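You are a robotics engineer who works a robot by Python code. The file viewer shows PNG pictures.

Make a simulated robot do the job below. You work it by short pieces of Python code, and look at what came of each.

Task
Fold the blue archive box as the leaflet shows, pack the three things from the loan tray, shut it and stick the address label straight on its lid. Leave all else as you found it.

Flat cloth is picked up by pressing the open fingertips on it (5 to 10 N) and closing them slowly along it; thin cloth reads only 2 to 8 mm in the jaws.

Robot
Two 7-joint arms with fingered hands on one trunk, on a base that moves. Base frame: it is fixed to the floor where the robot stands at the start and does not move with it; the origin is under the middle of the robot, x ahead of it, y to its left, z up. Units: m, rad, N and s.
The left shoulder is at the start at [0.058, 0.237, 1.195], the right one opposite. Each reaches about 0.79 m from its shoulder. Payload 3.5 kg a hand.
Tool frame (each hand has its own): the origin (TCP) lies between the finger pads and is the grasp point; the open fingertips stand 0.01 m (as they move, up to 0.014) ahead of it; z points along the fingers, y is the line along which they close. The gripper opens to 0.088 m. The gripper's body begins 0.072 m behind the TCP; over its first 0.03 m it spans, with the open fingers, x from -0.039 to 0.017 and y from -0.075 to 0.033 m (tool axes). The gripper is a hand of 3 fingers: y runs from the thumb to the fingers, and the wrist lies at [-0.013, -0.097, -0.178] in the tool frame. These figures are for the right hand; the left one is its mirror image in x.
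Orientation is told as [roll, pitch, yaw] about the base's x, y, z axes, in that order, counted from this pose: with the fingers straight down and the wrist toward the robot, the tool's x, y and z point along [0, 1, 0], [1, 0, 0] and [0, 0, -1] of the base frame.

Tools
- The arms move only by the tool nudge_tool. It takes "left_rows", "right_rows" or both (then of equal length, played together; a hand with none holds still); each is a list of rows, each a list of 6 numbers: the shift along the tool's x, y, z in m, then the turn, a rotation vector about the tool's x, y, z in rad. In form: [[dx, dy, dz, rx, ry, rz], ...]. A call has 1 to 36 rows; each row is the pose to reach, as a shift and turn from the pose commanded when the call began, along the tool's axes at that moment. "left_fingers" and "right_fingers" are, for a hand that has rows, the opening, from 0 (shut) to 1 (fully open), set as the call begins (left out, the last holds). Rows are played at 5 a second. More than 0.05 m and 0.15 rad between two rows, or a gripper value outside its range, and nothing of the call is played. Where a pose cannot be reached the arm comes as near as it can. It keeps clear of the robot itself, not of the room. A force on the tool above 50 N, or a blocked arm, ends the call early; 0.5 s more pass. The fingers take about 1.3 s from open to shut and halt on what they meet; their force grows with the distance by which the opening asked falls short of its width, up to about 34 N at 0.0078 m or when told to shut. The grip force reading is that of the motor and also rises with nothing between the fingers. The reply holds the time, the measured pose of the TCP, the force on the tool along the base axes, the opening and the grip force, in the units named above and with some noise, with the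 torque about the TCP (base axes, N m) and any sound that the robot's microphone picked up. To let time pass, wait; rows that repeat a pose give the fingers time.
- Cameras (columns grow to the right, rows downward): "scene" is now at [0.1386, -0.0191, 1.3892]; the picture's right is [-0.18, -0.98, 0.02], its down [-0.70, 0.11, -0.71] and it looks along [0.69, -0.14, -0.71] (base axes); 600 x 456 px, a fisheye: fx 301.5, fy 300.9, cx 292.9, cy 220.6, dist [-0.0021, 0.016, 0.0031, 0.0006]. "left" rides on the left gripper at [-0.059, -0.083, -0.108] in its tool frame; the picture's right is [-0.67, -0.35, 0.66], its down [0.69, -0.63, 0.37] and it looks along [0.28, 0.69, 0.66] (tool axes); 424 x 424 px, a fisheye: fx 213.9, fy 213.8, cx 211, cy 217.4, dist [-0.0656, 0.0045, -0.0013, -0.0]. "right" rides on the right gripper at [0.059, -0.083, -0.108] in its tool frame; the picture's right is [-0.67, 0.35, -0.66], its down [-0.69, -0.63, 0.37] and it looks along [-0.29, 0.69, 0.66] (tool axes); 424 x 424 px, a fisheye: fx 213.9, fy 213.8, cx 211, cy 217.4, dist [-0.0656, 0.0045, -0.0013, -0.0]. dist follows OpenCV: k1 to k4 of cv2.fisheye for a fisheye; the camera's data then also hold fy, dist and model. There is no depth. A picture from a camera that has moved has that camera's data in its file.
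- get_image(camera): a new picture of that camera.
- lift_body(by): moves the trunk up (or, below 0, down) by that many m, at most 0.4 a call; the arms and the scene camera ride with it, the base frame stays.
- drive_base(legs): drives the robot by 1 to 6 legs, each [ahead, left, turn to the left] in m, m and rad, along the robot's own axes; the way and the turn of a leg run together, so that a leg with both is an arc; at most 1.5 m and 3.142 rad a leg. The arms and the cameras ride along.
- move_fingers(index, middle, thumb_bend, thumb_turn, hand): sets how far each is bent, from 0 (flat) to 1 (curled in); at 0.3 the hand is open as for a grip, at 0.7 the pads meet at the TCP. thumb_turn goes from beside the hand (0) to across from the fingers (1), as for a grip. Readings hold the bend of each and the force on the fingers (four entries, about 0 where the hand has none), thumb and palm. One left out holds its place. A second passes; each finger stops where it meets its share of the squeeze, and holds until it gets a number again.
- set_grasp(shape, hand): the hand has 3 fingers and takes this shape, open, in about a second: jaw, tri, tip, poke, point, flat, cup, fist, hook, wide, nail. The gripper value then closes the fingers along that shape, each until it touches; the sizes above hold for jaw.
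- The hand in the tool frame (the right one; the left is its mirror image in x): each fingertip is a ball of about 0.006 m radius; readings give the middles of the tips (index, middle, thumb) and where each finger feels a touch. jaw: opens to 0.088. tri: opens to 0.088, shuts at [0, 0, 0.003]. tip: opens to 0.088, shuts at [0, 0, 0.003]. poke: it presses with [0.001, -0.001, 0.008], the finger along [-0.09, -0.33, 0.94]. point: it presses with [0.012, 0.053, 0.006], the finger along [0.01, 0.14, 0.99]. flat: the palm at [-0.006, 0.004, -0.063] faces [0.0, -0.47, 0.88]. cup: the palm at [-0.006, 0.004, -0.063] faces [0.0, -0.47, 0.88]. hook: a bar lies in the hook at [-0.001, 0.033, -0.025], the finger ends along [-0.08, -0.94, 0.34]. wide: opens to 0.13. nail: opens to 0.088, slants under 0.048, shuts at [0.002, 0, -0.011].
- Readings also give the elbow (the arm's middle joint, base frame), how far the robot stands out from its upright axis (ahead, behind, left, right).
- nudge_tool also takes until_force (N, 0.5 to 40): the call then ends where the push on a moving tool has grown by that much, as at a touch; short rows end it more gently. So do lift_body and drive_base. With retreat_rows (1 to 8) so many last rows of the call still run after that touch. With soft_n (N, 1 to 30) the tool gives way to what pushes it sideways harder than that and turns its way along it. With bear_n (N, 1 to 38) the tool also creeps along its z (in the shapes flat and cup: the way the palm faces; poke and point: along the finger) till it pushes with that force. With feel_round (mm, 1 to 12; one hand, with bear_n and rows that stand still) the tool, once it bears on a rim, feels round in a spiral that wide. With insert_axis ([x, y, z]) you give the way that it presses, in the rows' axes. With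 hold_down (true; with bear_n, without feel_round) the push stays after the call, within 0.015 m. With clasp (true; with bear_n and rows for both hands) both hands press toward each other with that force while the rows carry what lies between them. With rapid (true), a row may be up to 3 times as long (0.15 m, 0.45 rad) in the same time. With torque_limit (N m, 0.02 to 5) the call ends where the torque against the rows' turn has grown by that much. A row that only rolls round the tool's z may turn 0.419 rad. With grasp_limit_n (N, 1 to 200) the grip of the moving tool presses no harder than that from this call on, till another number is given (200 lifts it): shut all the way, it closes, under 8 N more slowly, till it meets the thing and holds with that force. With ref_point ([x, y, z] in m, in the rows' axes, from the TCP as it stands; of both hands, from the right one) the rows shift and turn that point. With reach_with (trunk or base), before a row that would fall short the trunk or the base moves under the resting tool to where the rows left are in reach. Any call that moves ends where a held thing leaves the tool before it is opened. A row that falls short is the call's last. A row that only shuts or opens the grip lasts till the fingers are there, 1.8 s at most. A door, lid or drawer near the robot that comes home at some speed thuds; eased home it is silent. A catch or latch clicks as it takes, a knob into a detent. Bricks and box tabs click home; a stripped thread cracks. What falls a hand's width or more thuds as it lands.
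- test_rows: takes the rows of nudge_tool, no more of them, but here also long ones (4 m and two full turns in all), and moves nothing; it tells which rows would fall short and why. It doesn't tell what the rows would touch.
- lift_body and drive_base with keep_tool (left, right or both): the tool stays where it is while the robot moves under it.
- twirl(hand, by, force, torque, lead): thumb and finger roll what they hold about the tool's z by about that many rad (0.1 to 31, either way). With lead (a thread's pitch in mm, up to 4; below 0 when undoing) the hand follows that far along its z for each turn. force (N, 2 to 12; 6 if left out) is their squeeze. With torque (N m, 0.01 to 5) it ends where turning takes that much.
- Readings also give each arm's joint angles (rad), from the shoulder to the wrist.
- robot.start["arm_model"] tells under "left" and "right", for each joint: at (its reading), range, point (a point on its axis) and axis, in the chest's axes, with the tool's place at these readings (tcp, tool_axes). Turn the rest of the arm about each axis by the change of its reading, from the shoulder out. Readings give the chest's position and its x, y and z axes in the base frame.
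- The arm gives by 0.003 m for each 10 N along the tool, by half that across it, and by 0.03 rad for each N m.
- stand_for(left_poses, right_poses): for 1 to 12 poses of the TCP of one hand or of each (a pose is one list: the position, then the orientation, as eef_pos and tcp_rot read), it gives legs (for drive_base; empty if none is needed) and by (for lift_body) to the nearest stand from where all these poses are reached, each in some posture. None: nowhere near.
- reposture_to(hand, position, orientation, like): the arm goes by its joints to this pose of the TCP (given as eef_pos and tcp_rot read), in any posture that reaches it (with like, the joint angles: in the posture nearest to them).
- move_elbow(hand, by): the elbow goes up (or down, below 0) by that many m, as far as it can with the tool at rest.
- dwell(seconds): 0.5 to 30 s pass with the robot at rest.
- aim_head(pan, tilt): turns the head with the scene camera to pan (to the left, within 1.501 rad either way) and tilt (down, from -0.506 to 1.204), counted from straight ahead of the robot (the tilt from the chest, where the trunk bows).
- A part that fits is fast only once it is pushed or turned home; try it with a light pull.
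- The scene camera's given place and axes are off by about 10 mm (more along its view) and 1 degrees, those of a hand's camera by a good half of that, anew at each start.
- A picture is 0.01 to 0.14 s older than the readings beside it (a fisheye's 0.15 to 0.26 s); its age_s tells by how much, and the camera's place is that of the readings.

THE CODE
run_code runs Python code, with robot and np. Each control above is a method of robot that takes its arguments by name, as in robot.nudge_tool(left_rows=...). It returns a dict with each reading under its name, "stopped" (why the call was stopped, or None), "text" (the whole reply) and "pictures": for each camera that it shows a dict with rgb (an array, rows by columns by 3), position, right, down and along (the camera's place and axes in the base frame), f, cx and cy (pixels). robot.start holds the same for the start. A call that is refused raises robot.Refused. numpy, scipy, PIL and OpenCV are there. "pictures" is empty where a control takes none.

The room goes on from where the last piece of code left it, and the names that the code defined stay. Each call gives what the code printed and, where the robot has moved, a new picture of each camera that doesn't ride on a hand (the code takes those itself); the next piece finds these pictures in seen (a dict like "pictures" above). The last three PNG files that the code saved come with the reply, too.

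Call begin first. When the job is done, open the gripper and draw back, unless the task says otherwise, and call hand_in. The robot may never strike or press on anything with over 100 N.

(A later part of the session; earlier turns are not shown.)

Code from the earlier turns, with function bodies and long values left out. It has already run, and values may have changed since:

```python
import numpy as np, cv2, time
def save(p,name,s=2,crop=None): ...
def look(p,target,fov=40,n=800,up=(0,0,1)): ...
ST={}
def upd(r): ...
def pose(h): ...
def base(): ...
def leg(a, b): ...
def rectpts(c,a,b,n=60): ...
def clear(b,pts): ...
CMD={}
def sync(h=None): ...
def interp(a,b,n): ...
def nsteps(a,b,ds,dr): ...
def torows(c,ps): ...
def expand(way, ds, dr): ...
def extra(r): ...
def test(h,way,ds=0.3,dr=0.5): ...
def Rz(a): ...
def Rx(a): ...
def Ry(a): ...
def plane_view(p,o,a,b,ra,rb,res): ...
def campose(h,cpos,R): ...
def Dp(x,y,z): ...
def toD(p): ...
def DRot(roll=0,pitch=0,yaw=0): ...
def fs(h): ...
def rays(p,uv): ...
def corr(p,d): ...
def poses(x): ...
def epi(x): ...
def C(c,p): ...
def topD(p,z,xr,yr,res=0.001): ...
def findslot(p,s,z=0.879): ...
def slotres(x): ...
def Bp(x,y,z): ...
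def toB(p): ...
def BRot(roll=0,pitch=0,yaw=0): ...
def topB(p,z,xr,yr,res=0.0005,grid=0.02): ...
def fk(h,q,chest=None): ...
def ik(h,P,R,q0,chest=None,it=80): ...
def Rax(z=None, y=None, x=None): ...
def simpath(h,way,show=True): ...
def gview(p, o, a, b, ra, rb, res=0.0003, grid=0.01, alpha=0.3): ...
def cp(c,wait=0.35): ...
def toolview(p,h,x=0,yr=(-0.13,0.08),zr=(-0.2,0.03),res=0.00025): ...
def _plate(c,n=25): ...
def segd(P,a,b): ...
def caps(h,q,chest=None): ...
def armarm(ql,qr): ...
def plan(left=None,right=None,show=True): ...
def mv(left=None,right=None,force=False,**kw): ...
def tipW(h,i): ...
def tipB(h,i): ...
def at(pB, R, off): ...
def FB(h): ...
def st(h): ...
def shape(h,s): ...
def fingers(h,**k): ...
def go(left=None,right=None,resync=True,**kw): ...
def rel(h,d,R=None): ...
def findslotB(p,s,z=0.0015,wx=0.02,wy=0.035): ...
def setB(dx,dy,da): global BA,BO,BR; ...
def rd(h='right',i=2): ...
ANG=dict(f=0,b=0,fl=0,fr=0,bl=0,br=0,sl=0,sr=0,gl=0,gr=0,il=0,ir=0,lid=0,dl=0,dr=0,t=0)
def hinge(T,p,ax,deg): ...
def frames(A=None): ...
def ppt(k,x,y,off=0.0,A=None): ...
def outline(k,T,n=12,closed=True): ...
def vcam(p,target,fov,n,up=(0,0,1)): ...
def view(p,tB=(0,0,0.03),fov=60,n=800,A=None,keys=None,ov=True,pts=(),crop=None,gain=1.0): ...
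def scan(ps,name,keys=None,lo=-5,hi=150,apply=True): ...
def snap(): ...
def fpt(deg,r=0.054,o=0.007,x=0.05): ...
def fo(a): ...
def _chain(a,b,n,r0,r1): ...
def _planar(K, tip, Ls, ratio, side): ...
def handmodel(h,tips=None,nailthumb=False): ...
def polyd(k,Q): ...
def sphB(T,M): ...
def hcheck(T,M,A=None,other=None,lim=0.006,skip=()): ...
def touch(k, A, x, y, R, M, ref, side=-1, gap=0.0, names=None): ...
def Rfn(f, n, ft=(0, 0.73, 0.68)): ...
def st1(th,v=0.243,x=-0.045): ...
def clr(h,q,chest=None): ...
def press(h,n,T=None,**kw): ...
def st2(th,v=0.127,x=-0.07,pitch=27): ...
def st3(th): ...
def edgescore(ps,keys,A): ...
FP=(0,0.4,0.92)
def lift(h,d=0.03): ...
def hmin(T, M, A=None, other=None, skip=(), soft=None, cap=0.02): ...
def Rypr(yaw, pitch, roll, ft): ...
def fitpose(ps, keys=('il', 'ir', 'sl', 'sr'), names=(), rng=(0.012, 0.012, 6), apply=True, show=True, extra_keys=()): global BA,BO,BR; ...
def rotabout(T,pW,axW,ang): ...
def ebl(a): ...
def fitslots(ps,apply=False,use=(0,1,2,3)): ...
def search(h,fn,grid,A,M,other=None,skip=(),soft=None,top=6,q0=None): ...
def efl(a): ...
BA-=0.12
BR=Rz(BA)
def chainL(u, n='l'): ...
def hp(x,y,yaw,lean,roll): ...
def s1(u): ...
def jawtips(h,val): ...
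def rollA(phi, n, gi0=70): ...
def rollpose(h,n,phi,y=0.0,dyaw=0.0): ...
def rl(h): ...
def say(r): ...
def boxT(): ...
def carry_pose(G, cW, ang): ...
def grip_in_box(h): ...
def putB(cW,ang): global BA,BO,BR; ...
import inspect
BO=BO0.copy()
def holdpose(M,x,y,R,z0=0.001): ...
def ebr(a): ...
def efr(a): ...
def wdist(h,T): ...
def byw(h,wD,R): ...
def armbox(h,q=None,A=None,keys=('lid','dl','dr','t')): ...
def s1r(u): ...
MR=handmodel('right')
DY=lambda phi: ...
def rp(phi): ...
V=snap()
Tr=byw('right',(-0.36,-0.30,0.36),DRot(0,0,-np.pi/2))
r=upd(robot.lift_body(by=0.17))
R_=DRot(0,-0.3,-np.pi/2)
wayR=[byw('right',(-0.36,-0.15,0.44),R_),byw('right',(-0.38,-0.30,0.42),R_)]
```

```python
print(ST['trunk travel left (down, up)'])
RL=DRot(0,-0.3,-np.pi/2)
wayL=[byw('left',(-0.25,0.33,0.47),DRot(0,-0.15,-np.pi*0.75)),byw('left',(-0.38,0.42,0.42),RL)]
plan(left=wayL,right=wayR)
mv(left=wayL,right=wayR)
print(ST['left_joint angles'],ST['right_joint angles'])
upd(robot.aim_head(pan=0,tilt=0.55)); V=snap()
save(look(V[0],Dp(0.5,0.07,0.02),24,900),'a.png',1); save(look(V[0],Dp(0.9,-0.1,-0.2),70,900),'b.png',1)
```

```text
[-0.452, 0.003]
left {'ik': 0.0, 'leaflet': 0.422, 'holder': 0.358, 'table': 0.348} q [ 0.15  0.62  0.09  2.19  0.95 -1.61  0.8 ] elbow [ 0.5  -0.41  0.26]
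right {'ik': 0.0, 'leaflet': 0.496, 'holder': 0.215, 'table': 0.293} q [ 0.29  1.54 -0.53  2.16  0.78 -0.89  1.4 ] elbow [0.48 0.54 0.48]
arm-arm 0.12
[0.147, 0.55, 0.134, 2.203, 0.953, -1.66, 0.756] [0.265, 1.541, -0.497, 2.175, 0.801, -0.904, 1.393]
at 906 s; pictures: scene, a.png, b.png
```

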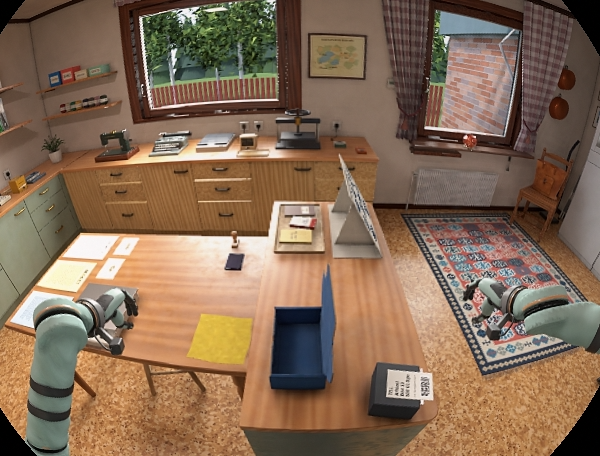

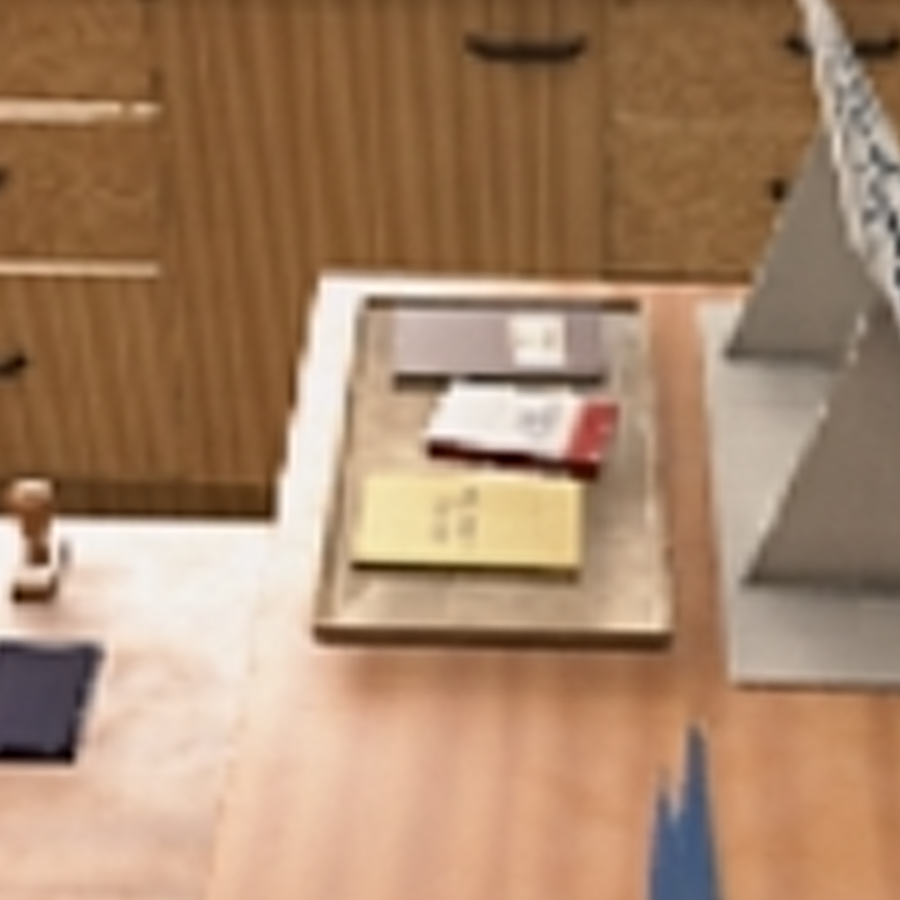

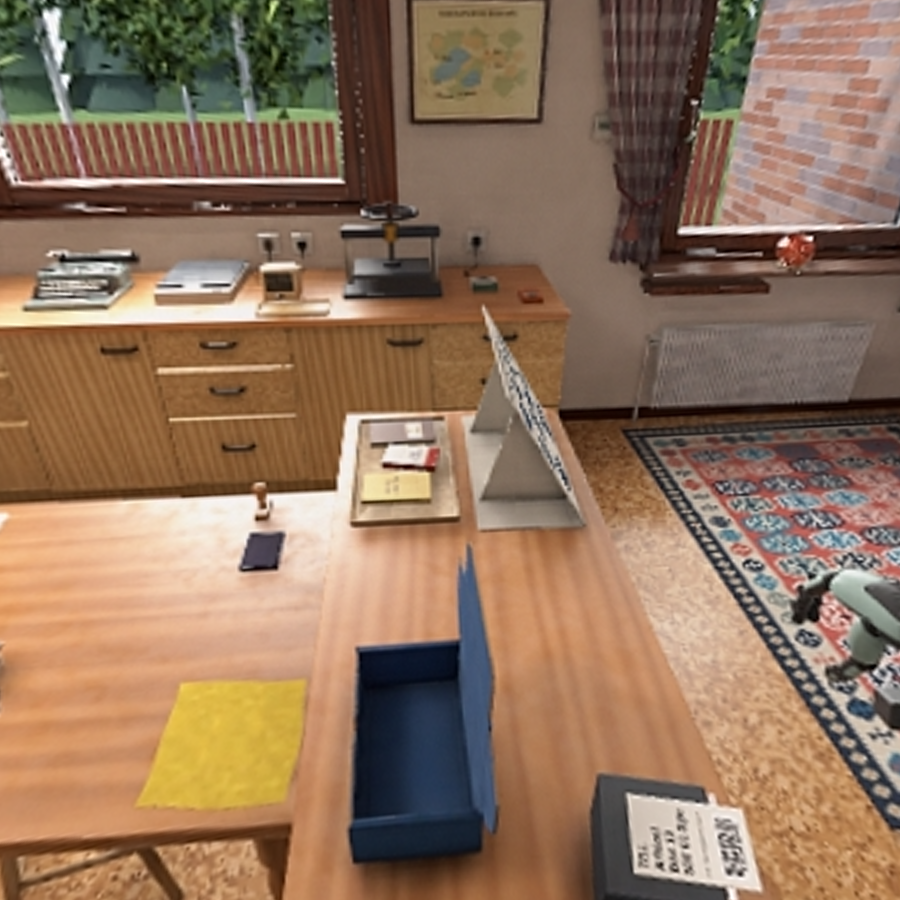

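```python
def unlook(p,target,fov,n,u,v,up=(0,0,1)):
    o=np.asarray(p['position']); a=np.asarray(target,float)-o; a/=np.linalg.norm(a); r=np.cross(a,up); r/=np.linalg.norm(r); d=np.cross(a,r); h=np.tan(np.radians(fov/2))
    w=a+(2*u/(n-1)-1)*h*r+(2*v/(n-1)-1)*h*d; return o,w/np.linalg.norm(w)
def hitz(od,z): o,d=od; return o+d*(z-o[2])/d[2]
L=lambda u,v:unlook(V[0],Dp(0.9,-0.1,-0.2),70,900,u,v)
print('cab toe',[toD(hitz(L(*x),0.0)).round(2) for x in ((60,498),(320,490))],'door bottom z=.1',[toD(hitz(L(*x),0.1)).round(2) for x in ((60,491),(320,483))])
print('cab top edge z=.9',[toD(hitz(L(*x),0.9)).round(2) for x in ((60,326),(320,319),(568,312))])
print('wall',[toD(hitz(L(*x),0.0)).round(2) for x in ((570,420),(800,413))])
print('counter end',[toD(hitz(L(*x),0.88)).round(3) for x in ((347,413),(553,409))])
print('low table far edge',[toD(hitz(L(*x),0.767)).round(3) for x in ((20,503),(335,492))])
L2=lambda u,v:unlook(V[0],Dp(0.5,0.07,0.02),24,900,u,v)
for n,z,pts in (('tray',0.895,((316,625),(672,632),(640,300),(362,297))),('yellow',0.895,((352,563),(580,570),(584,480),(365,472))),('red',0.905,((425,440),(600,461),(620,404),(455,381))),('grey',0.897,((394,375),(606,378),(602,311),(396,309)))):
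    print(n,[toD(hitz(L2(*x),z))[:2].round(3) for x in pts])
Vtray0=V[0]
```

```text
cab toe [array([ 1.81,  1.46, -0.88]), array([ 1.74,  0.37, -0.88])] door bottom z=.1 [array([ 1.71,  1.4 , -0.78]), array([ 1.65,  0.35, -0.78])]
cab top edge z=.9 [array([1.41, 1.04, 0.02]), array([1.38, 0.25, 0.02]), array([ 1.35, -0.54,  0.02])]
wall [array([ 2.23, -0.88, -0.88]), array([ 2.16, -2.11, -0.88])]
counter end [array([ 0.778,  0.16 , -0.005]), array([ 0.74 , -0.332, -0.005])]
low table far edge [array([ 0.655,  0.88 , -0.118]), array([ 0.616,  0.194, -0.118])]
tray [array([0.337, 0.144]), array([ 0.33 , -0.051]), array([ 0.708, -0.064]), array([0.714, 0.13 ])]
yellow [array([0.395, 0.127]), array([ 0.388, -0.004]), array([ 0.481, -0.012]), array([0.49 , 0.122])]
red [array([0.511, 0.085]), array([ 0.487, -0.021]), array([ 0.553, -0.038]), array([0.582, 0.066])]
grey [array([0.603, 0.106]), array([ 0.598, -0.033]), array([ 0.689, -0.036]), array([0.692, 0.106])]
at 906 s; pictures: none, as the robot has not moved
```

```python
upd(robot.aim_head(pan=0,tilt=0.9))
shape('right','point'); go(left=(None,None),lf=0.15,hold=3)
MR=handmodel('right'); ML=handmodel('left'); print(toD(pose('right')[0]),toD(pose('left')[0]))
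r=upd(robot.lift_body(by=-0.13)); say(r); sync(); print(toD(pose('right')[0]),toD(pose('left')[0]))
V=snap(); fitpose(V[:1],keys=('sr','gr','gl','f','dr','dl','t'),names=('f','b'),rng=(0.003,0.003,1),apply=False)
ANG.update(f=90,b=89.5)
src='''
def dA(a,n): return {'d'+n:a,'lid':10*np.cos(np.radians(max(a,0)))*min(1,max(a,0)/20)}
def edr(a):
    s=max(0,a)/140; A=dA(a,'r')
    return touch('dr',A,0.144,0.192,Rypr(180+24-34*s**1.8,48+4*s**0.5,30,FP),MR,'ixtip')
def edl(a):
    s=max(0,a)/140; A=dA(a,'l')
    return touch('dl',A,-0.144,0.192,Rypr(-24+34*s**1.8,48+4*s**0.5,-30,FP),ML,'ixtip')
'''
open('h24.py','w').write(src); exec(src)
HL=holdpose(ML,-0.01,-0.012,BRot(0,0,0.1)); print(wdist('left',HL),hmin(HL,ML,skip=('base','table')))
q=np.array(ST['right_joint angles'])
for a in (-18,0,20,40,60,80,100,120,138):
    T=edr(a); q,e=ik('right',T[0],T[1],q); print(a,toB(T[0]).round(3),hmin(T,MR,dA(max(a,0),'r'),other=(HL,ML),skip=(('ixtip','dr'),)),round(e,4),q.round(2),round(clr('right',q)['holder'],3),wdist('right',T)[0],armbox('right',q,dA(max(a,0),'r')))
save(view(V[0],(0,0,0.08),50,900,gain=1.3),'b.png',1)
```

```text
[-0.2387 -0.2883  0.2799] [-0.2372  0.4065  0.2763]
[-0.2378 -0.2863  0.151 ] [-0.2381  0.4073  0.1509]
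pose shift mm [0.9 3.1] deg -0.38 {'f': np.float64(89.8), 'b': np.float64(88.7)} gain 1.1
(0.603, array([-0.103,  0.181,  0.186]), array([-0.664,  0.317,  0.36 ])) (np.float64(0.006585903775625789), 'thenar-f')
-18 [0.191 0.094 0.108] (np.float64(0.014736329852436912), 'ix-dr') 0.0001 [ 0.32  0.64 -0.72  2.45  0.55 -1.75  1.81] 0.093 0.256 0.096
0 [0.195 0.082 0.108] (np.float64(0.0024092374689979974), 'ix-dr') 0.0 [ 0.33  0.59 -0.75  2.45  0.54 -1.8   1.82] 0.099 0.257 0.094
20 [0.195 0.058 0.108] (np.float64(0.0036053390826962023), 'ix-dr') 0.0 [ 0.36  0.48 -0.78  2.4   0.55 -1.92  1.86] 0.106 0.269 0.102
40 [0.19  0.044 0.107] (np.float64(0.003151195117164278), 'ix-dr') 0.0 [ 0.38  0.39 -0.79  2.35  0.53 -2.    1.89] 0.105 0.282 0.106
60 [0.181 0.032 0.108] (np.float64(0.0024204796445253555), 'ix-dr') 0.0 [ 0.4   0.3  -0.79  2.29  0.5  -2.09  1.94] 0.105 0.298 0.109
80 [0.169 0.023 0.11 ] (np.float64(0.0016781823496978968), 'ix-dr') 0.0 [ 0.42  0.21 -0.78  2.22  0.46 -2.16  1.99] 0.105 0.317 0.109
100 [0.154 0.019 0.113] (np.float64(0.0011241889982209806), 'ix-dr') 0.0 [ 0.44  0.12 -0.75  2.14  0.42 -2.23  2.04] 0.104 0.338 0.104
120 [0.138 0.018 0.115] (np.float64(0.0008208865432342604), 'ix-dr') 0.0 [ 0.46  0.03 -0.71  2.05  0.36 -2.3   2.11] 0.104 0.36 0.096
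138 [0.124 0.021 0.116] (np.float64(0.0006934862740673774), 'ix-dr') 0.0 [ 0.48 -0.04 -0.67  1.96  0.3  -2.35  2.18] 0.105 0.381 0.091
at 913 s; pictures: scene, b.png
```

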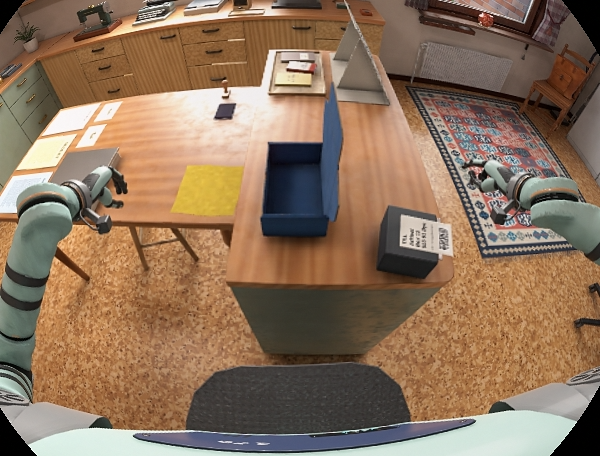

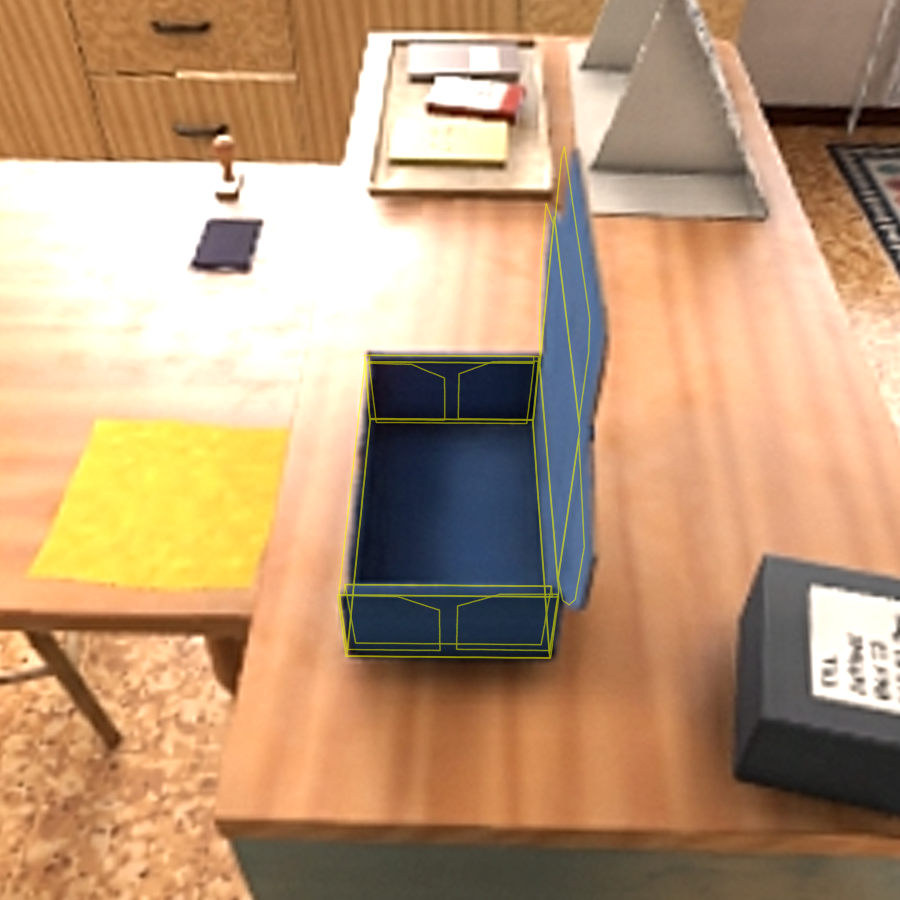

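```python
src='''
def dA(a,n): return {'d'+n:a,'lid':-2+10*np.cos(np.radians(max(a,0)))*min(1,max(a,0)/20)}
def edr(a):
    s=max(0,a)/140; A=dA(a,'r')
    return touch('dr',A,0.144,0.192,Rypr(180+28-40*s**1.6,42+4*s**0.5,30,FP),MR,'ixtip')
def edl(a):
    s=max(0,a)/140; A=dA(a,'l')
    return touch('dl',A,-0.144,0.192,Rypr(-28+40*s**1.6,42+4*s**0.5,-30,FP),ML,'ixtip')
'''
open('h24.py','w').write(src); exec(src); ANG['lid']=-2
HL=holdpose(ML,0.013,-0.011,BRot(0,0,0.1)); print(wdist('left',HL),hmin(HL,ML,skip=('base','table')))
q=np.array(ST['right_joint angles'])
for a in (-18,0,40,80,120,138):
    T=edr(a); q,e=ik('right',T[0],T[1],q); print(a,hmin(T,MR,dA(max(a,0),'r'),other=(HL,ML),skip=(('ixtip','dr'),)),hmin(T,MR,dA(max(a,0),'r'),other=(HL,ML),skip=('dr',)),round(e,4),q.round(2),round(clr('right',q)['holder'],3),wdist('right',T)[0])
wayL=[(HL[0]+BR@np.array([0.03,-0.12,0.13]),BRot(0,0,0.6)),(HL[0]+[0,0,0.11],HL[1])]
plan(left=wayL); print(min(hmin(w,ML)[0] for w in expand({'left':wayL},0.02,0.1)['left']))
T=edr(-18); wayR=[byw('right',(-0.42,-0.19,0.25),T[1]),T]
plan(right=wayR); print([(round(hmin(w,MR)[0],3),wdist('right',w)[0]) for w in expand({'right':wayR},0.02,0.1)['right']])
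```

```text
(0.582, array([-0.126,  0.181,  0.186]), array([-0.664,  0.317,  0.36 ])) (np.float64(0.007585903775625797), 'thenar-f')
-18 (np.float64(0.01492309597777458), 'ix-dr') (0.02, None) 0.0 [ 0.18  0.65 -0.65  2.44  0.38 -1.44  1.59] 0.08 0.258
0 (np.float64(0.002596003594335675), 'ix-dr') (0.02, None) 0.0 [ 0.19  0.61 -0.68  2.44  0.36 -1.48  1.6 ] 0.087 0.258
40 (np.float64(0.003561902784260859), 'ix-dr') (0.02, None) 0.0002 [ 0.24  0.38 -0.75  2.36  0.3  -1.73  1.67] 0.114 0.278
80 (np.float64(0.0023511673517278573), 'ix-dr') (0.02, None) 0.0002 [ 0.28  0.16 -0.76  2.23  0.17 -1.91  1.78] 0.132 0.313
120 (np.float64(0.0016411148203998296), 'ix-dr') (0.02, None) 0.0 [ 0.34 -0.04 -0.71  2.04  0.02 -2.05  1.92] 0.131 0.36
138 (np.float64(0.0015154785102961055), 'ix-dr') (0.02, None) 0.0 [ 0.37 -0.12 -0.67  1.94 -0.06 -2.1   2.  ] 0.131 0.383
left {'ik': 0.0, 'leaflet': 0.448, 'holder': 0.21, 'table': 0.17} q [ 1.13  0.28 -0.56  1.    1.78 -1.66 -0.38] elbow [ 0.26 -0.25  0.25]
arm-arm 0.323
0.02
right {'ik': 0.0, 'leaflet': 0.523, 'holder': 0.08, 'table': 0.148} q [ 0.21  0.69 -0.68  2.44  0.38 -1.44  1.65] elbow [0.46 0.42 0.13]
arm-arm 0.33
[(0.02, 0.309), (0.02, 0.302), (0.02, 0.295), (0.02, 0.288), (0.02, 0.282), (0.02, 0.277), (0.02, 0.273), (0.02, 0.269), (0.02, 0.267), (0.02, 0.262), (0.02, 0.259), (0.02, 0.257), (0.02, 0.256), (0.02, 0.256), (np.float64(0.012), 0.258)]
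at 913 s; pictures: none, as the robot has not moved
```

```python
mv(left=wayL); press('left',16,HL); print(ST['left_finger forces'])
mv(right=wayR[:1]); mv(right=wayR[1:],ds=0.02); st('right')
for a in (-5,8,20,35,50,65,80):
    r=go(right=edr(a),ds=0.006,dr=0.06,resync=False,until_force=7); print(a,end=' '); rd('right',0); say(r)
    if r['stopped']: break
V=snap(); save(np.hstack([view(V[2],(0.11,0.03,0.11),80,700,A=dA(a,'r')),view(V[0],(0.08,0.02,0.1),50,700,A=dA(a,'r'))]),'a.png',1)
```

```text
left tcp [ 0.013  -0.0148  0.0114] tips [[0.0165, -0.0013, 0.0073], [0.0037, -0.0039, 0.0085], [0.0145, -0.0286, 0.0085]] F [ 0.8 -3.  15.9] ff [3.8, 0.0, 0.0, 0.0] bend [0.63, 0.65, 0.64, 1.0]
[3.8, 0.0, 0.0, 0.0, 11.9, 0.0]
right tcp [0.1888 0.1003 0.1032] tips [[0.1404, 0.091, 0.1242], [0.2082, 0.1262, 0.14], [0.173, 0.097, 0.136]] F [ 0.5 -0.   0. ] ff [0.0, 0.0, 0.0, 0.0] bend [0.29, 1.0, 0.99, 0.88]
-5 [0.1439 0.0824 0.1245] [ 0.4 -0.9 -0.5] 0.0 0.29 [0.0108, 0.0525, 0.0]
8 [0.1432 0.0704 0.1255] [-0.3  1.   0.5] 1.3 0.29 [0.0108, 0.0527, -0.0011]
20 [0.1429 0.0577 0.1231] [0.8 1.7 0.1] 2.0 0.29 [0.0108, 0.0517, 0.0008]
35 [0.1412 0.047  0.1214] [2.7 2.6 0.1] 3.1 0.3 [0.0113, 0.0515, 0.0005]
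50 [0.136  0.039  0.1215] [ 2.7  1.4 -1.4] 3.5 0.31 [0.0122, 0.0512, 0.0002]
65 [0.1264 0.034  0.1238] [ 2.1  1.4 -1. ] 3.0 0.28 [0.0119, 0.0533, -0.0005]
80 [0.1167 0.0307 0.1255] [ 3.2  1.1 -1.4] 2.6 0.29 [0.0117, 0.0528, -0.0003]
at 932 s; pictures: scene, a.png
```

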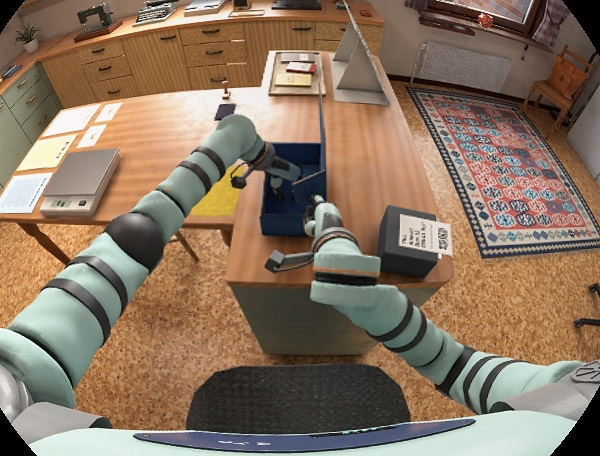

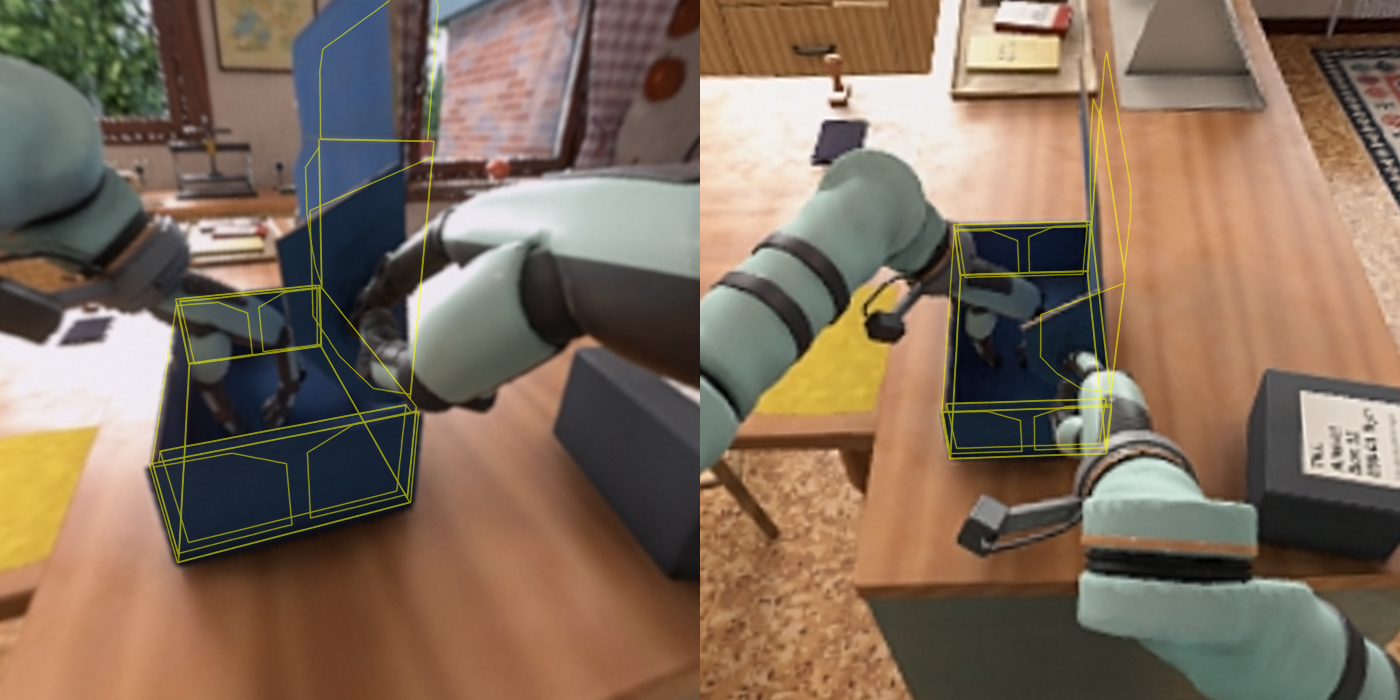

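```python
src='''
def dA(a,n): return {'d'+n:a,'lid':float(np.interp(a,[0,25,50,80,110,138],[-2,9,9,4,-1,-6]))}
'''
open('h25.py','w').write(src); exec(src)
for a in (92,104,114,123,130,135,139):
    r=go(right=edr(a),ds=0.005,dr=0.06,resync=False,until_force=7); print(a,end=' '); rd('right',0); say(r)
    if r['stopped'] or ST['right_finger forces'][0]>5.5: break
V=snap(); save(np.hstack([view(V[2],(0.11,0.03,0.11),80,700,A=dA(a,'r')),view(V[0],(0.08,0.02,0.1),50,700,A=dA(a,'r'))]),'a.png',1)
```

```text
92 [0.1096 0.026  0.1244] [ 2.2  1.4 -0.4] 2.4 0.28 [0.0118, 0.0521, -0.0003]
104 [0.0998 0.0266 0.1261] [ 3.3 -0.7  0. ] 2.5 0.3 [0.0117, 0.052, 0.0]
114 [0.0926 0.0298 0.1267] [ 3.1 -0.8  0.2] 2.6 0.29 [0.0107, 0.052, 0.0005]
123 [0.0864 0.0352 0.1282] [ 4.  -1.8  0.1] 2.9 0.3 [0.0103, 0.0513, -0.0011]
130 [0.0833 0.0361 0.1275] [ 2.2 -2.2  0.4] 2.9 0.3 [0.0104, 0.0505, 0.001]
135 [0.0786 0.0395 0.1284] [ 2.2 -1.8 -1. ] 2.6 0.29 [0.012, 0.0524, 0.0002]
139 [0.0763 0.0412 0.1286] [ 2.8 -2.3 -0.5] 2.9 0.29 [0.012, 0.0524, 0.0002]
at 938 s; pictures: scene, a.png
```

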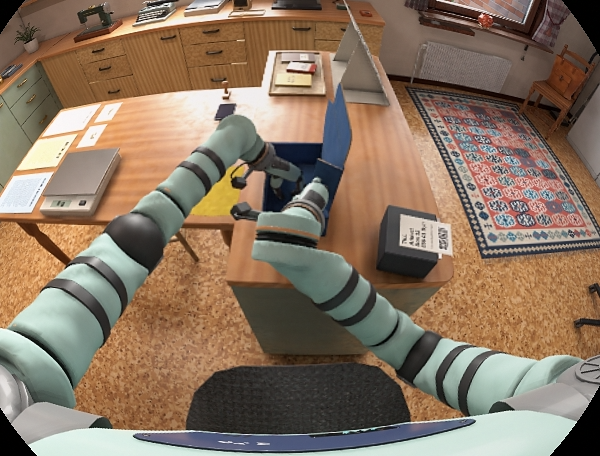

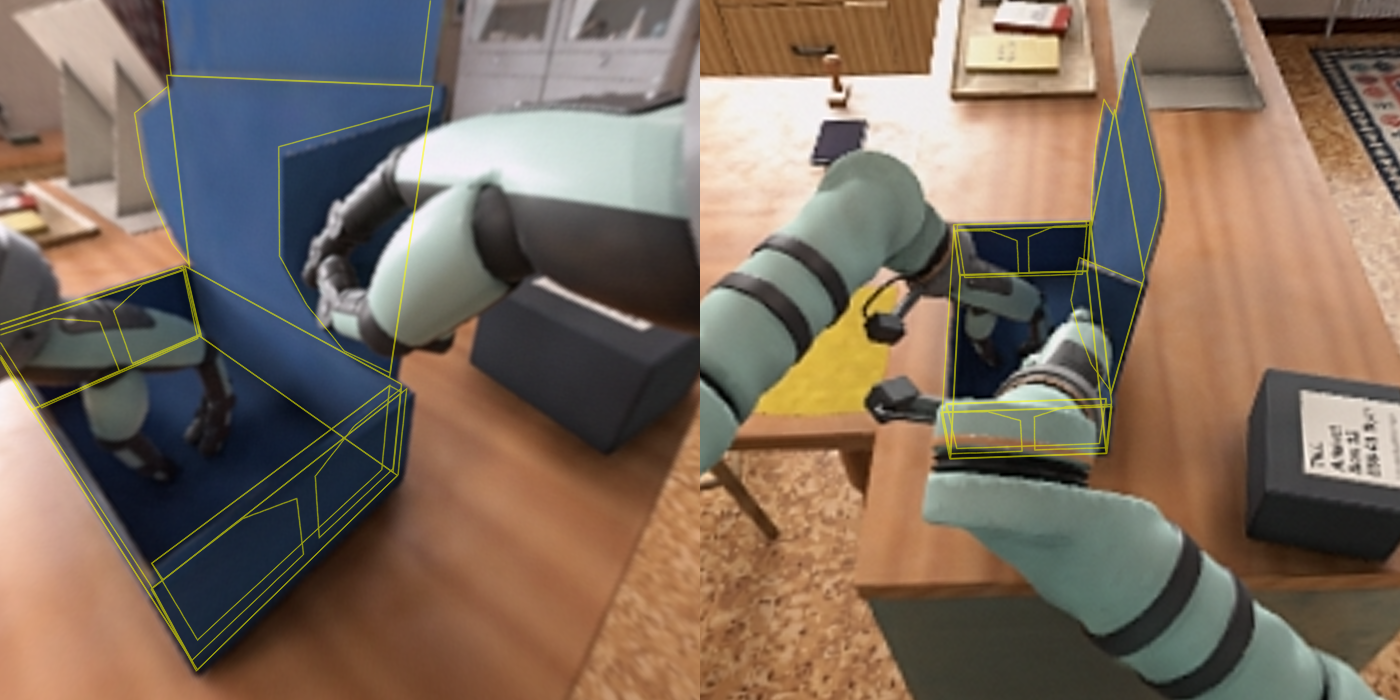

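```python
go(right=[edr(x) for x in (125,110,95,80,68)],ds=0.01,dr=0.1,resync=False); rd('right',0)
V=snap(); ANG['dr']=92; scan([V[0],V[2]],'lid',keys=['t','dl'],lo=-15,hi=15); scan([V[0],V[2]],'dr',lo=60,hi=130)
save(np.hstack([view(V[2],(0.11,0.03,0.11),80,700),view(V[0],(0.08,0.02,0.12),35,700)]),'a.png',1)
```

```text
[0.1252 0.0281 0.1195] [ 0.8 -1.1  0. ] 0.0 0.29 [0.0113, 0.0503, 0.0021]
lid [(-5.0, 1.83), (3.0, 1.09), (-14.0, 1.03)]
dr [(88.0, 1.22), (95.0, 1.19), (129.0, 0.74)]
at 941 s; pictures: scene, a.png
```

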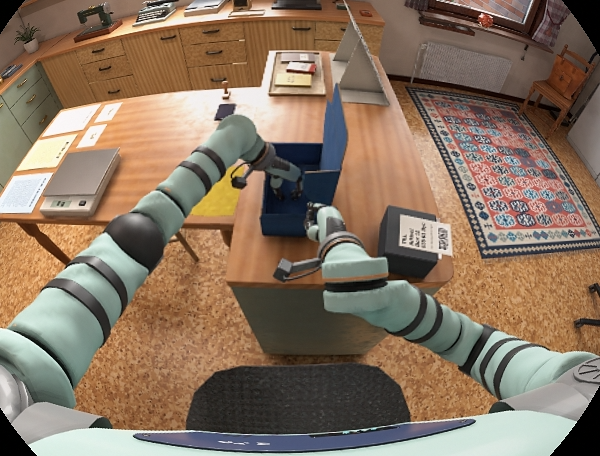

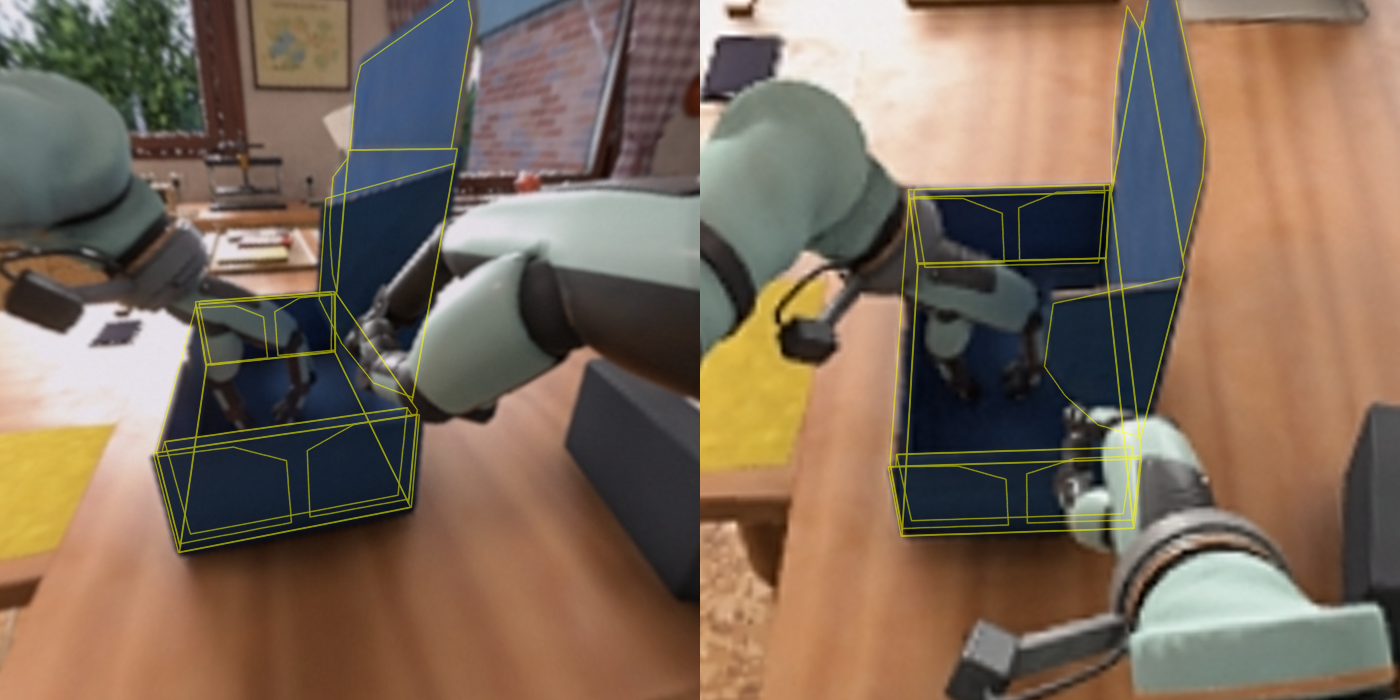

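```python
ANG['dr']=95
sync('right'); R_=DRot(0,-0.3,-np.pi/2)
wayR=[rel('right',(0.02,0.02,0.0),CMD['right'][1]),byw('right',(-0.44,-0.12,0.24),edr(0)[1]),byw('right',(-0.40,-0.32,0.31),R_)]
D_=expand({'right':wayR},0.02,0.1)['right']; print([(round(float(hmin(w,MR)[0]),3),wdist('right',w)[0]) for w in D_])
plan(right=wayR)
```

```text
[(0.02, 0.288), (0.02, 0.276), (0.02, 0.265), (0.02, 0.257), (0.02, 0.253), (0.02, 0.252), (0.02, 0.249), (0.02, 0.248), (0.02, 0.247), (0.02, 0.248), (0.02, 0.25), (0.02, 0.252), (0.02, 0.256), (0.02, 0.261), (0.02, 0.266), (0.02, 0.272), (0.02, 0.279), (0.02, 0.287), (0.02, 0.295), (0.02, 0.304)]
right {'ik': 0.0, 'leaflet': 0.542, 'holder': 0.094, 'table': 0.146} q [ 0.06  1.78 -0.33  2.24  0.72 -0.73  1.53] elbow [0.49 0.54 0.42]
arm-arm 0.168
at 941 s; pictures: none, as the robot has not moved
```

```python
mv(right=wayR,ds=0.03)
src='''
def F_(h): return {'lf' if h=='left' else 'rf':0}
def fing(h,v,**k): return go(**{h:(None,None),('lf' if h=='left' else 'rf'):v},resync=False,**k)
def pinch_front(h,x=0.0,z=0.04,lim=22):
    R=BRot(0,0,0); top=(Bp(x,-0.0675,0.115),R)
    mv(**{h:top,('lf' if h=='left' else 'rf'):0.4},ds=0.03)
    r=go(**{h:(Bp(x,-0.0675,z),R)},ds=0.012,until_force=4)
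    if r['stopped']: raise RuntimeError('touched')
    r=fing(h,0.0,hold=8,grasp_limit_n=lim); rl(h)
    return grip_in_box(h)
def turnway(G,c1,a1,hgt=0.05,n=6):
    c0=BO.copy(); a0=BA
    return [carry_pose(G,c0+(np.array(c1)-c0)*t+[0,0,hgt],a0+(a1-a0)*t) for t in np.linspace(0,1,n+1)]
def setdown(h,G,c1,a1):
    P,R=carry_pose(G,c1,a1)
    mv(**{h:(P+[0,0,0.012],R)},resync=False,ds=0.012)
    r=go(**{h:(P+[0,0,-0.006],R)},resync=False,ds=0.002,until_force=3,quiet=True); print('down at',round(pose(h)[0][2]-P[2],4),FB(h).round(1))
    fing(h,0.4,hold=4); putB(c1,a1); lift(h,0.085)
'''
open('h26.py','w').write(src); exec(src)
lift('left',0.11)
G=pinch_front('left',0.02)
c1=Dp(-0.115,0.06,-0.003); a1=0.265-np.pi/2
way=turnway(G,c1,a1); plan(left=way); print(test('left',way))
```

```text
0.0006 tips [[0.029, 0.036], [0.016, 0.036], [0.024, 0.038]] F [-0.3  0.7  0.1] ff [12.8  6.2 19. ] 22.2
left {'ik': 0.0, 'leaflet': 0.474, 'holder': 0.137, 'table': 0.114} q [ 0.88  0.08 -0.72  1.54  0.79 -2.02  1.62] elbow [ 0.31 -0.21  0.17]
arm-arm 0.218
every row is in reach
left fingertips at the last pose, as now bent (base frame): [[0.588, 0.035, 0.969], [0.585, 0.049, 0.969], [0.577, 0.037, 0.97]]
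at 955 s; pictures: scene
```

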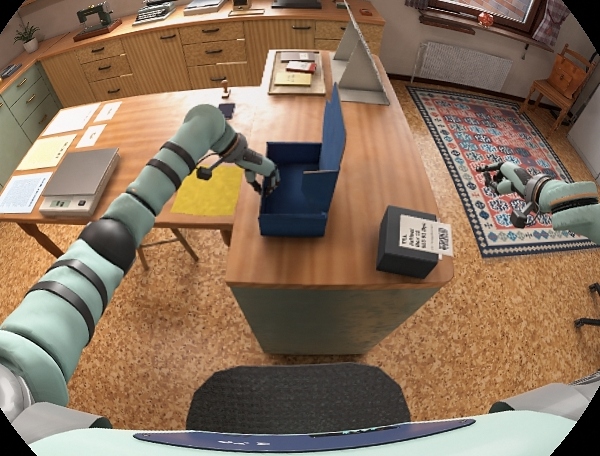

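```python
r=mv(left=way,resync=False,ds=0.015,dr=0.08); say(r); rl('left')
setdown('left',G,c1,a1)
sync('left'); mv(left=[byw('left',(-0.33,0.25,0.34),DRot(0,-0.2,-np.pi/2)),byw('left',(-0.38,0.44,0.32),DRot(0,-0.3,-np.pi/2))])
shape('right','jaw')
V=snap(); fitpose(V,keys=('gr','gl','f','dr','dl','t'),names=('lid',),rng=(0.008,0.008,4))
save(np.hstack([view(V[1],(0,0,0.08),60,700),view(V[0],(0,0,0.08),50,700)]),'a.png',1)
```

```text
0.0 tips [[0.06, 0.087], [0.06, 0.087], [0.071, 0.088]] F [ 0.2  1.1 -1.1] ff [14.5  7.9 22.1] 22.1
down at -0.0022 [-0.4 -1.2  0.9]
pose shift mm [-2.5 -6.7] deg -0.62 {'lid': np.float64(-2.5)} gain 1.1
at 973 s; pictures: scene, a.png
```

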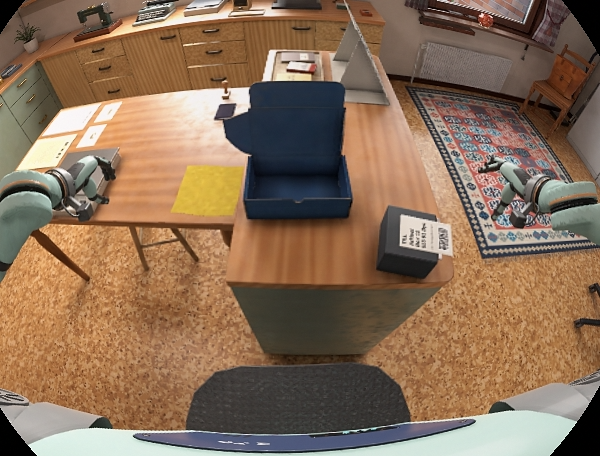

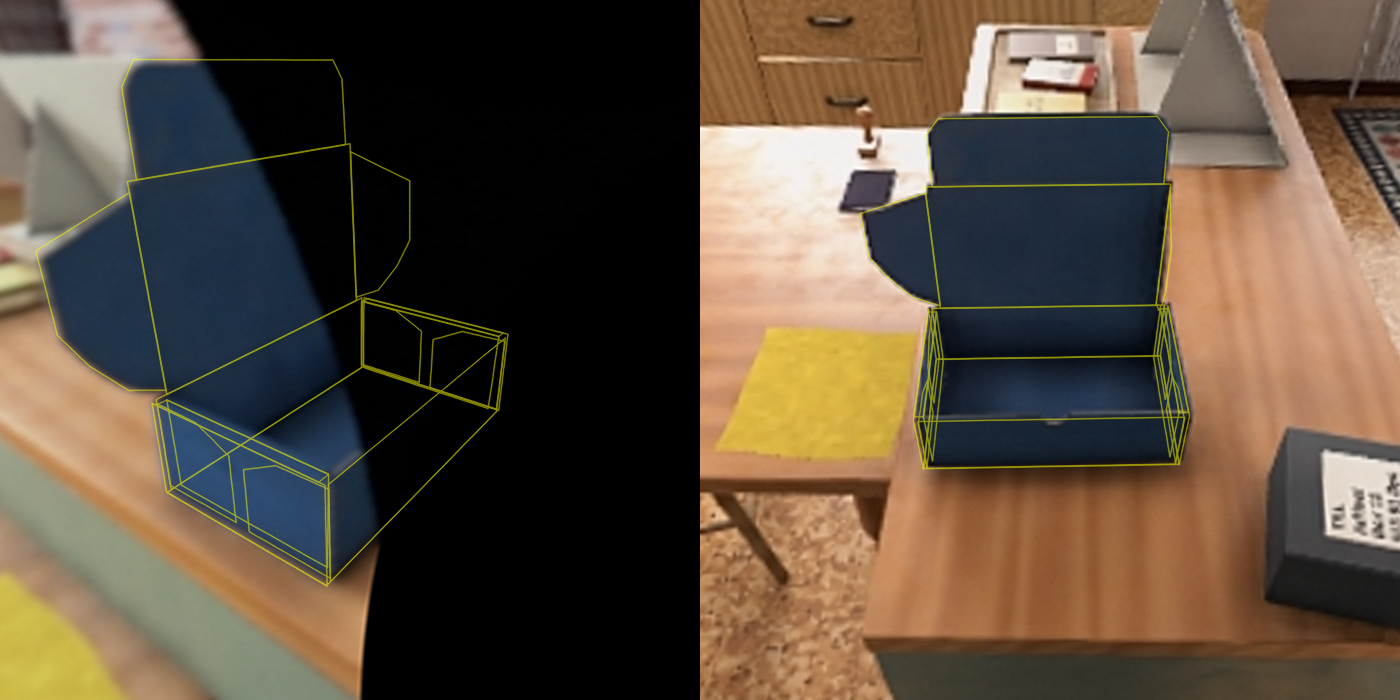

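```python
sync(); mv(right=(Bp(0.05,-0.1,0.15),BRot(0,-0.1,0)),rf=0.4)
G=pinch_front('right',-0.02)
c1=Dp(-0.108,0.07,-0.003); a1=0.265
way=turnway(G,c1,a1); plan(right=way)
r=mv(right=way,resync=False,ds=0.015,dr=0.08); say(r); rl('right')
setdown('right',G,c1,a1)
shape('left','point'); fing('right',0.15,hold=3)
V=snap(); fitpose(V,keys=('gr','gl','f','dr','dl','t','sl'),names=('lid',),rng=(0.008,0.008,4))
save(np.hstack([view(V[2],(0,0,0.06),100,700),view(V[0],(0,0,0.08),50,700)]),'a.png',1)
```

```text
0.0 tips [[-0.025, 0.035], [-0.012, 0.034], [-0.022, 0.035]] F [-0.2  0.1  0.3] ff [12.1  7.5 19.8] 22.0
right {'ik': 0.0, 'leaflet': 0.368, 'holder': 0.088, 'table': 0.114} q [ 1.14  0.53 -0.87  1.01  2.1  -1.48 -0.63] elbow [ 0.3  -0.24  0.27]
arm-arm 0.209
0.0 tips [[0.056, 0.085], [0.057, 0.085], [0.067, 0.086]] F [-0.1  0.8  0. ] ff [14.4  7.6 21.8] 21.5
down at -0.0033 [-0.   0.6  0.2]
pose shift mm [ 9.3 -3.5] deg -6.32 {'lid': np.float64(-1.6)} gain 1.43
at 1003 s; pictures: scene, a.png
```

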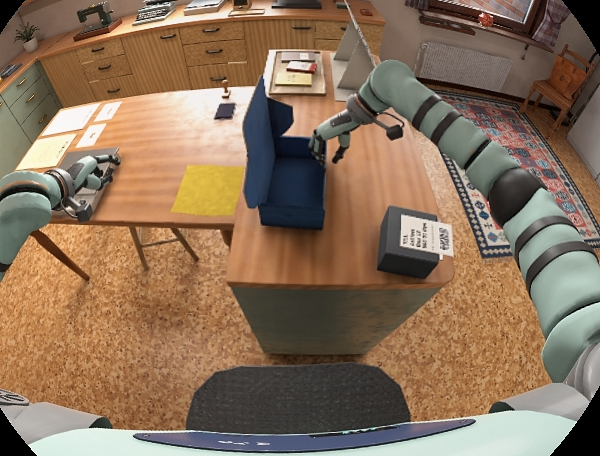

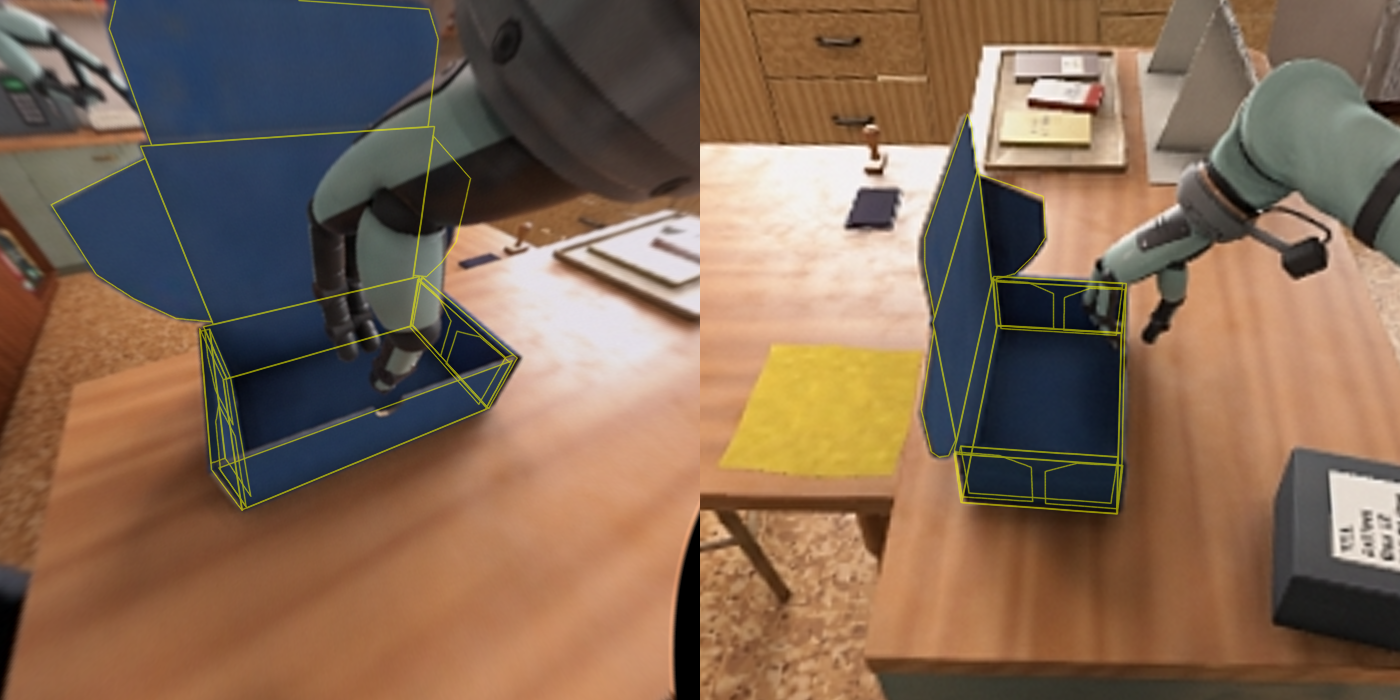

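```python
MR=handmodel('right'); ML=handmodel('left'); print(ST['right_fingertips'],ST['left_fingertips'])
HR=holdpose(MR,-0.02,-0.011,BRot(0,0,-0.1)); print(wdist('right',HR),hmin(HR,MR,skip=('base','table')))
q=np.array(ST['left_joint angles'])
for a in (-18,0,40,80,120,138):
    T=edl(a); q,e=ik('left',T[0],T[1],q); print(a,hmin(T,ML,dA(max(a,0),'l'),other=(HR,MR),skip=('dl',)),round(e,4),q.round(2),wdist('left',T)[0])
T=edl(-18); wayL=[byw('left',(-0.42,0.35,0.25),T[1]),T]
plan(left=wayL); print([(round(float(hmin(w,ML)[0]),3),wdist('left',w)[0]) for w in expand({'left':wayL},0.02,0.1)['left']])
```

```text
[[0.005, 0.0127, 0.0043], [-0.0091, 0.0113, 0.0023], [0.0004, -0.0133, 0.0031]] [[-0.0122, 0.053, 0.0004], [0.008, -0.0057, -0.0474], [-0.0147, 0.0248, -0.0226]]
(0.555, array([-0.129, -0.043,  0.186]), array([-0.64 , -0.158,  0.371])) (np.float64(0.007898227063770656), 'thenar-f')
-18 (0.02, None) 0.0 [ 0.24  0.69 -0.55  2.32  0.58 -1.23  1.33] 0.289
0 (0.02, None) 0.0 [ 0.24  0.65 -0.57  2.33  0.55 -1.27  1.35] 0.286
40 (0.02, None) 0.0001 [ 0.29  0.44 -0.66  2.3   0.45 -1.53  1.48] 0.295
80 (0.02, None) 0.0002 [ 0.33  0.22 -0.7   2.19  0.28 -1.74  1.62] 0.323
120 (0.02, None) 0.0 [ 0.38  0.01 -0.67  2.02  0.1  -1.9   1.78] 0.365
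138 (0.02, None) 0.0 [ 0.41 -0.07 -0.64  1.92  0.02 -1.96  1.86] 0.387
left {'ik': 0.0, 'leaflet': 0.647, 'holder': 0.301, 'table': 0.149} q [ 0.2   0.62 -0.49  2.32  0.6  -1.25  1.25] elbow [-0.53  0.36  0.12]
arm-arm 0.2
[(0.02, 0.303), (0.02, 0.296), (0.02, 0.29), (0.02, 0.285), (0.02, 0.28), (0.02, 0.275), (0.02, 0.272), (0.02, 0.269), (0.02, 0.267), (0.02, 0.265), (0.02, 0.27), (0.02, 0.275), (0.02, 0.282), (0.013, 0.289)]
at 1003 s; pictures: none, as the robot has not moved
```

```python
mv(right=(HR[0]+[0,0,0.11],HR[1])); press('right',16,HR); print(ST['right_finger forces'])
mv(left=wayL[:1]); mv(left=wayL[1:],ds=0.02); st('left')
for a in (-5,8,20,35,50,65,80,92,104):
    r=go(left=edl(a),ds=0.006,dr=0.06,resync=False,until_force=7); print(a,end=' '); rd('left',0); say(r)
    if r['stopped']: break
V=snap(); save(np.hstack([view(V[1],(-0.11,0.03,0.11),80,700,A=dA(a,'l')),view(V[0],(-0.08,0.02,0.1),50,700,A=dA(a,'l'))]),'a.png',1)
```

```text
right tcp [-0.0212 -0.0125  0.0115] tips [[-0.0249, -0.0002, 0.008], [-0.0111, 0.0001, 0.0086], [-0.0218, -0.0265, 0.0087]] F [ 0.8 -0.5 14.8] ff [5.8, 0.0, 0.1, 0.1] bend [0.64, 0.64, 0.64, 1.0]
[5.8, 0.0, 0.1, 0.1, 8.8, 0.1]
left tcp [-0.1879  0.1019  0.101 ] tips [[-0.1389, 0.0914, 0.1222], [-0.2068, 0.1273, 0.1376], [-0.1728, 0.0974, 0.1341]] F [ 0.1 -0.1  0.5] ff [0.1, 0.1, 0.0, 0.0] bend [0.29, 1.0, 0.98, 0.87]
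-5 [-0.1419  0.0836  0.1231] [0.5 0.6 0.3] 0.0 0.29 [-0.0122, 0.053, 0.0004]
8 [-0.1436  0.0699  0.1253] [0.2 1.5 0.7] 1.3 0.29 [-0.0106, 0.0534, -0.0004]
20 [-0.1451  0.0566  0.1227] [ 0.2  1.1 -0.4] 1.7 0.29 [-0.0112, 0.0522, 0.0003]
35 [-0.1417  0.0448  0.1207] [-1.7  3.1  0.8] 3.2 0.3 [-0.0112, 0.0522, 0.0003]
50 [-0.1375  0.0346  0.1192] [-1.8  2.2  0.3] 2.8 0.29 [-0.0112, 0.0522, 0.0003]
65 [-0.13    0.0285  0.1195] [-2.9  0.9 -0.6] 2.5 0.3 [-0.0112, 0.0522, 0.0003]
80 [-0.1214  0.0237  0.1223] [-2.1  0.3 -0.2] 2.3 0.28 [-0.0121, 0.0525, -0.0002]
92 [-0.1119  0.0252  0.1233] [-2.2 -0.1  0.4] 2.1 0.29 [-0.0121, 0.0525, -0.0002]
104 [-0.1026  0.0274  0.1235] [-1.2 -0.9 -0.2] 1.7 0.3 [-0.0111, 0.0519, 0.0007]
at 1022 s; pictures: scene, a.png
```

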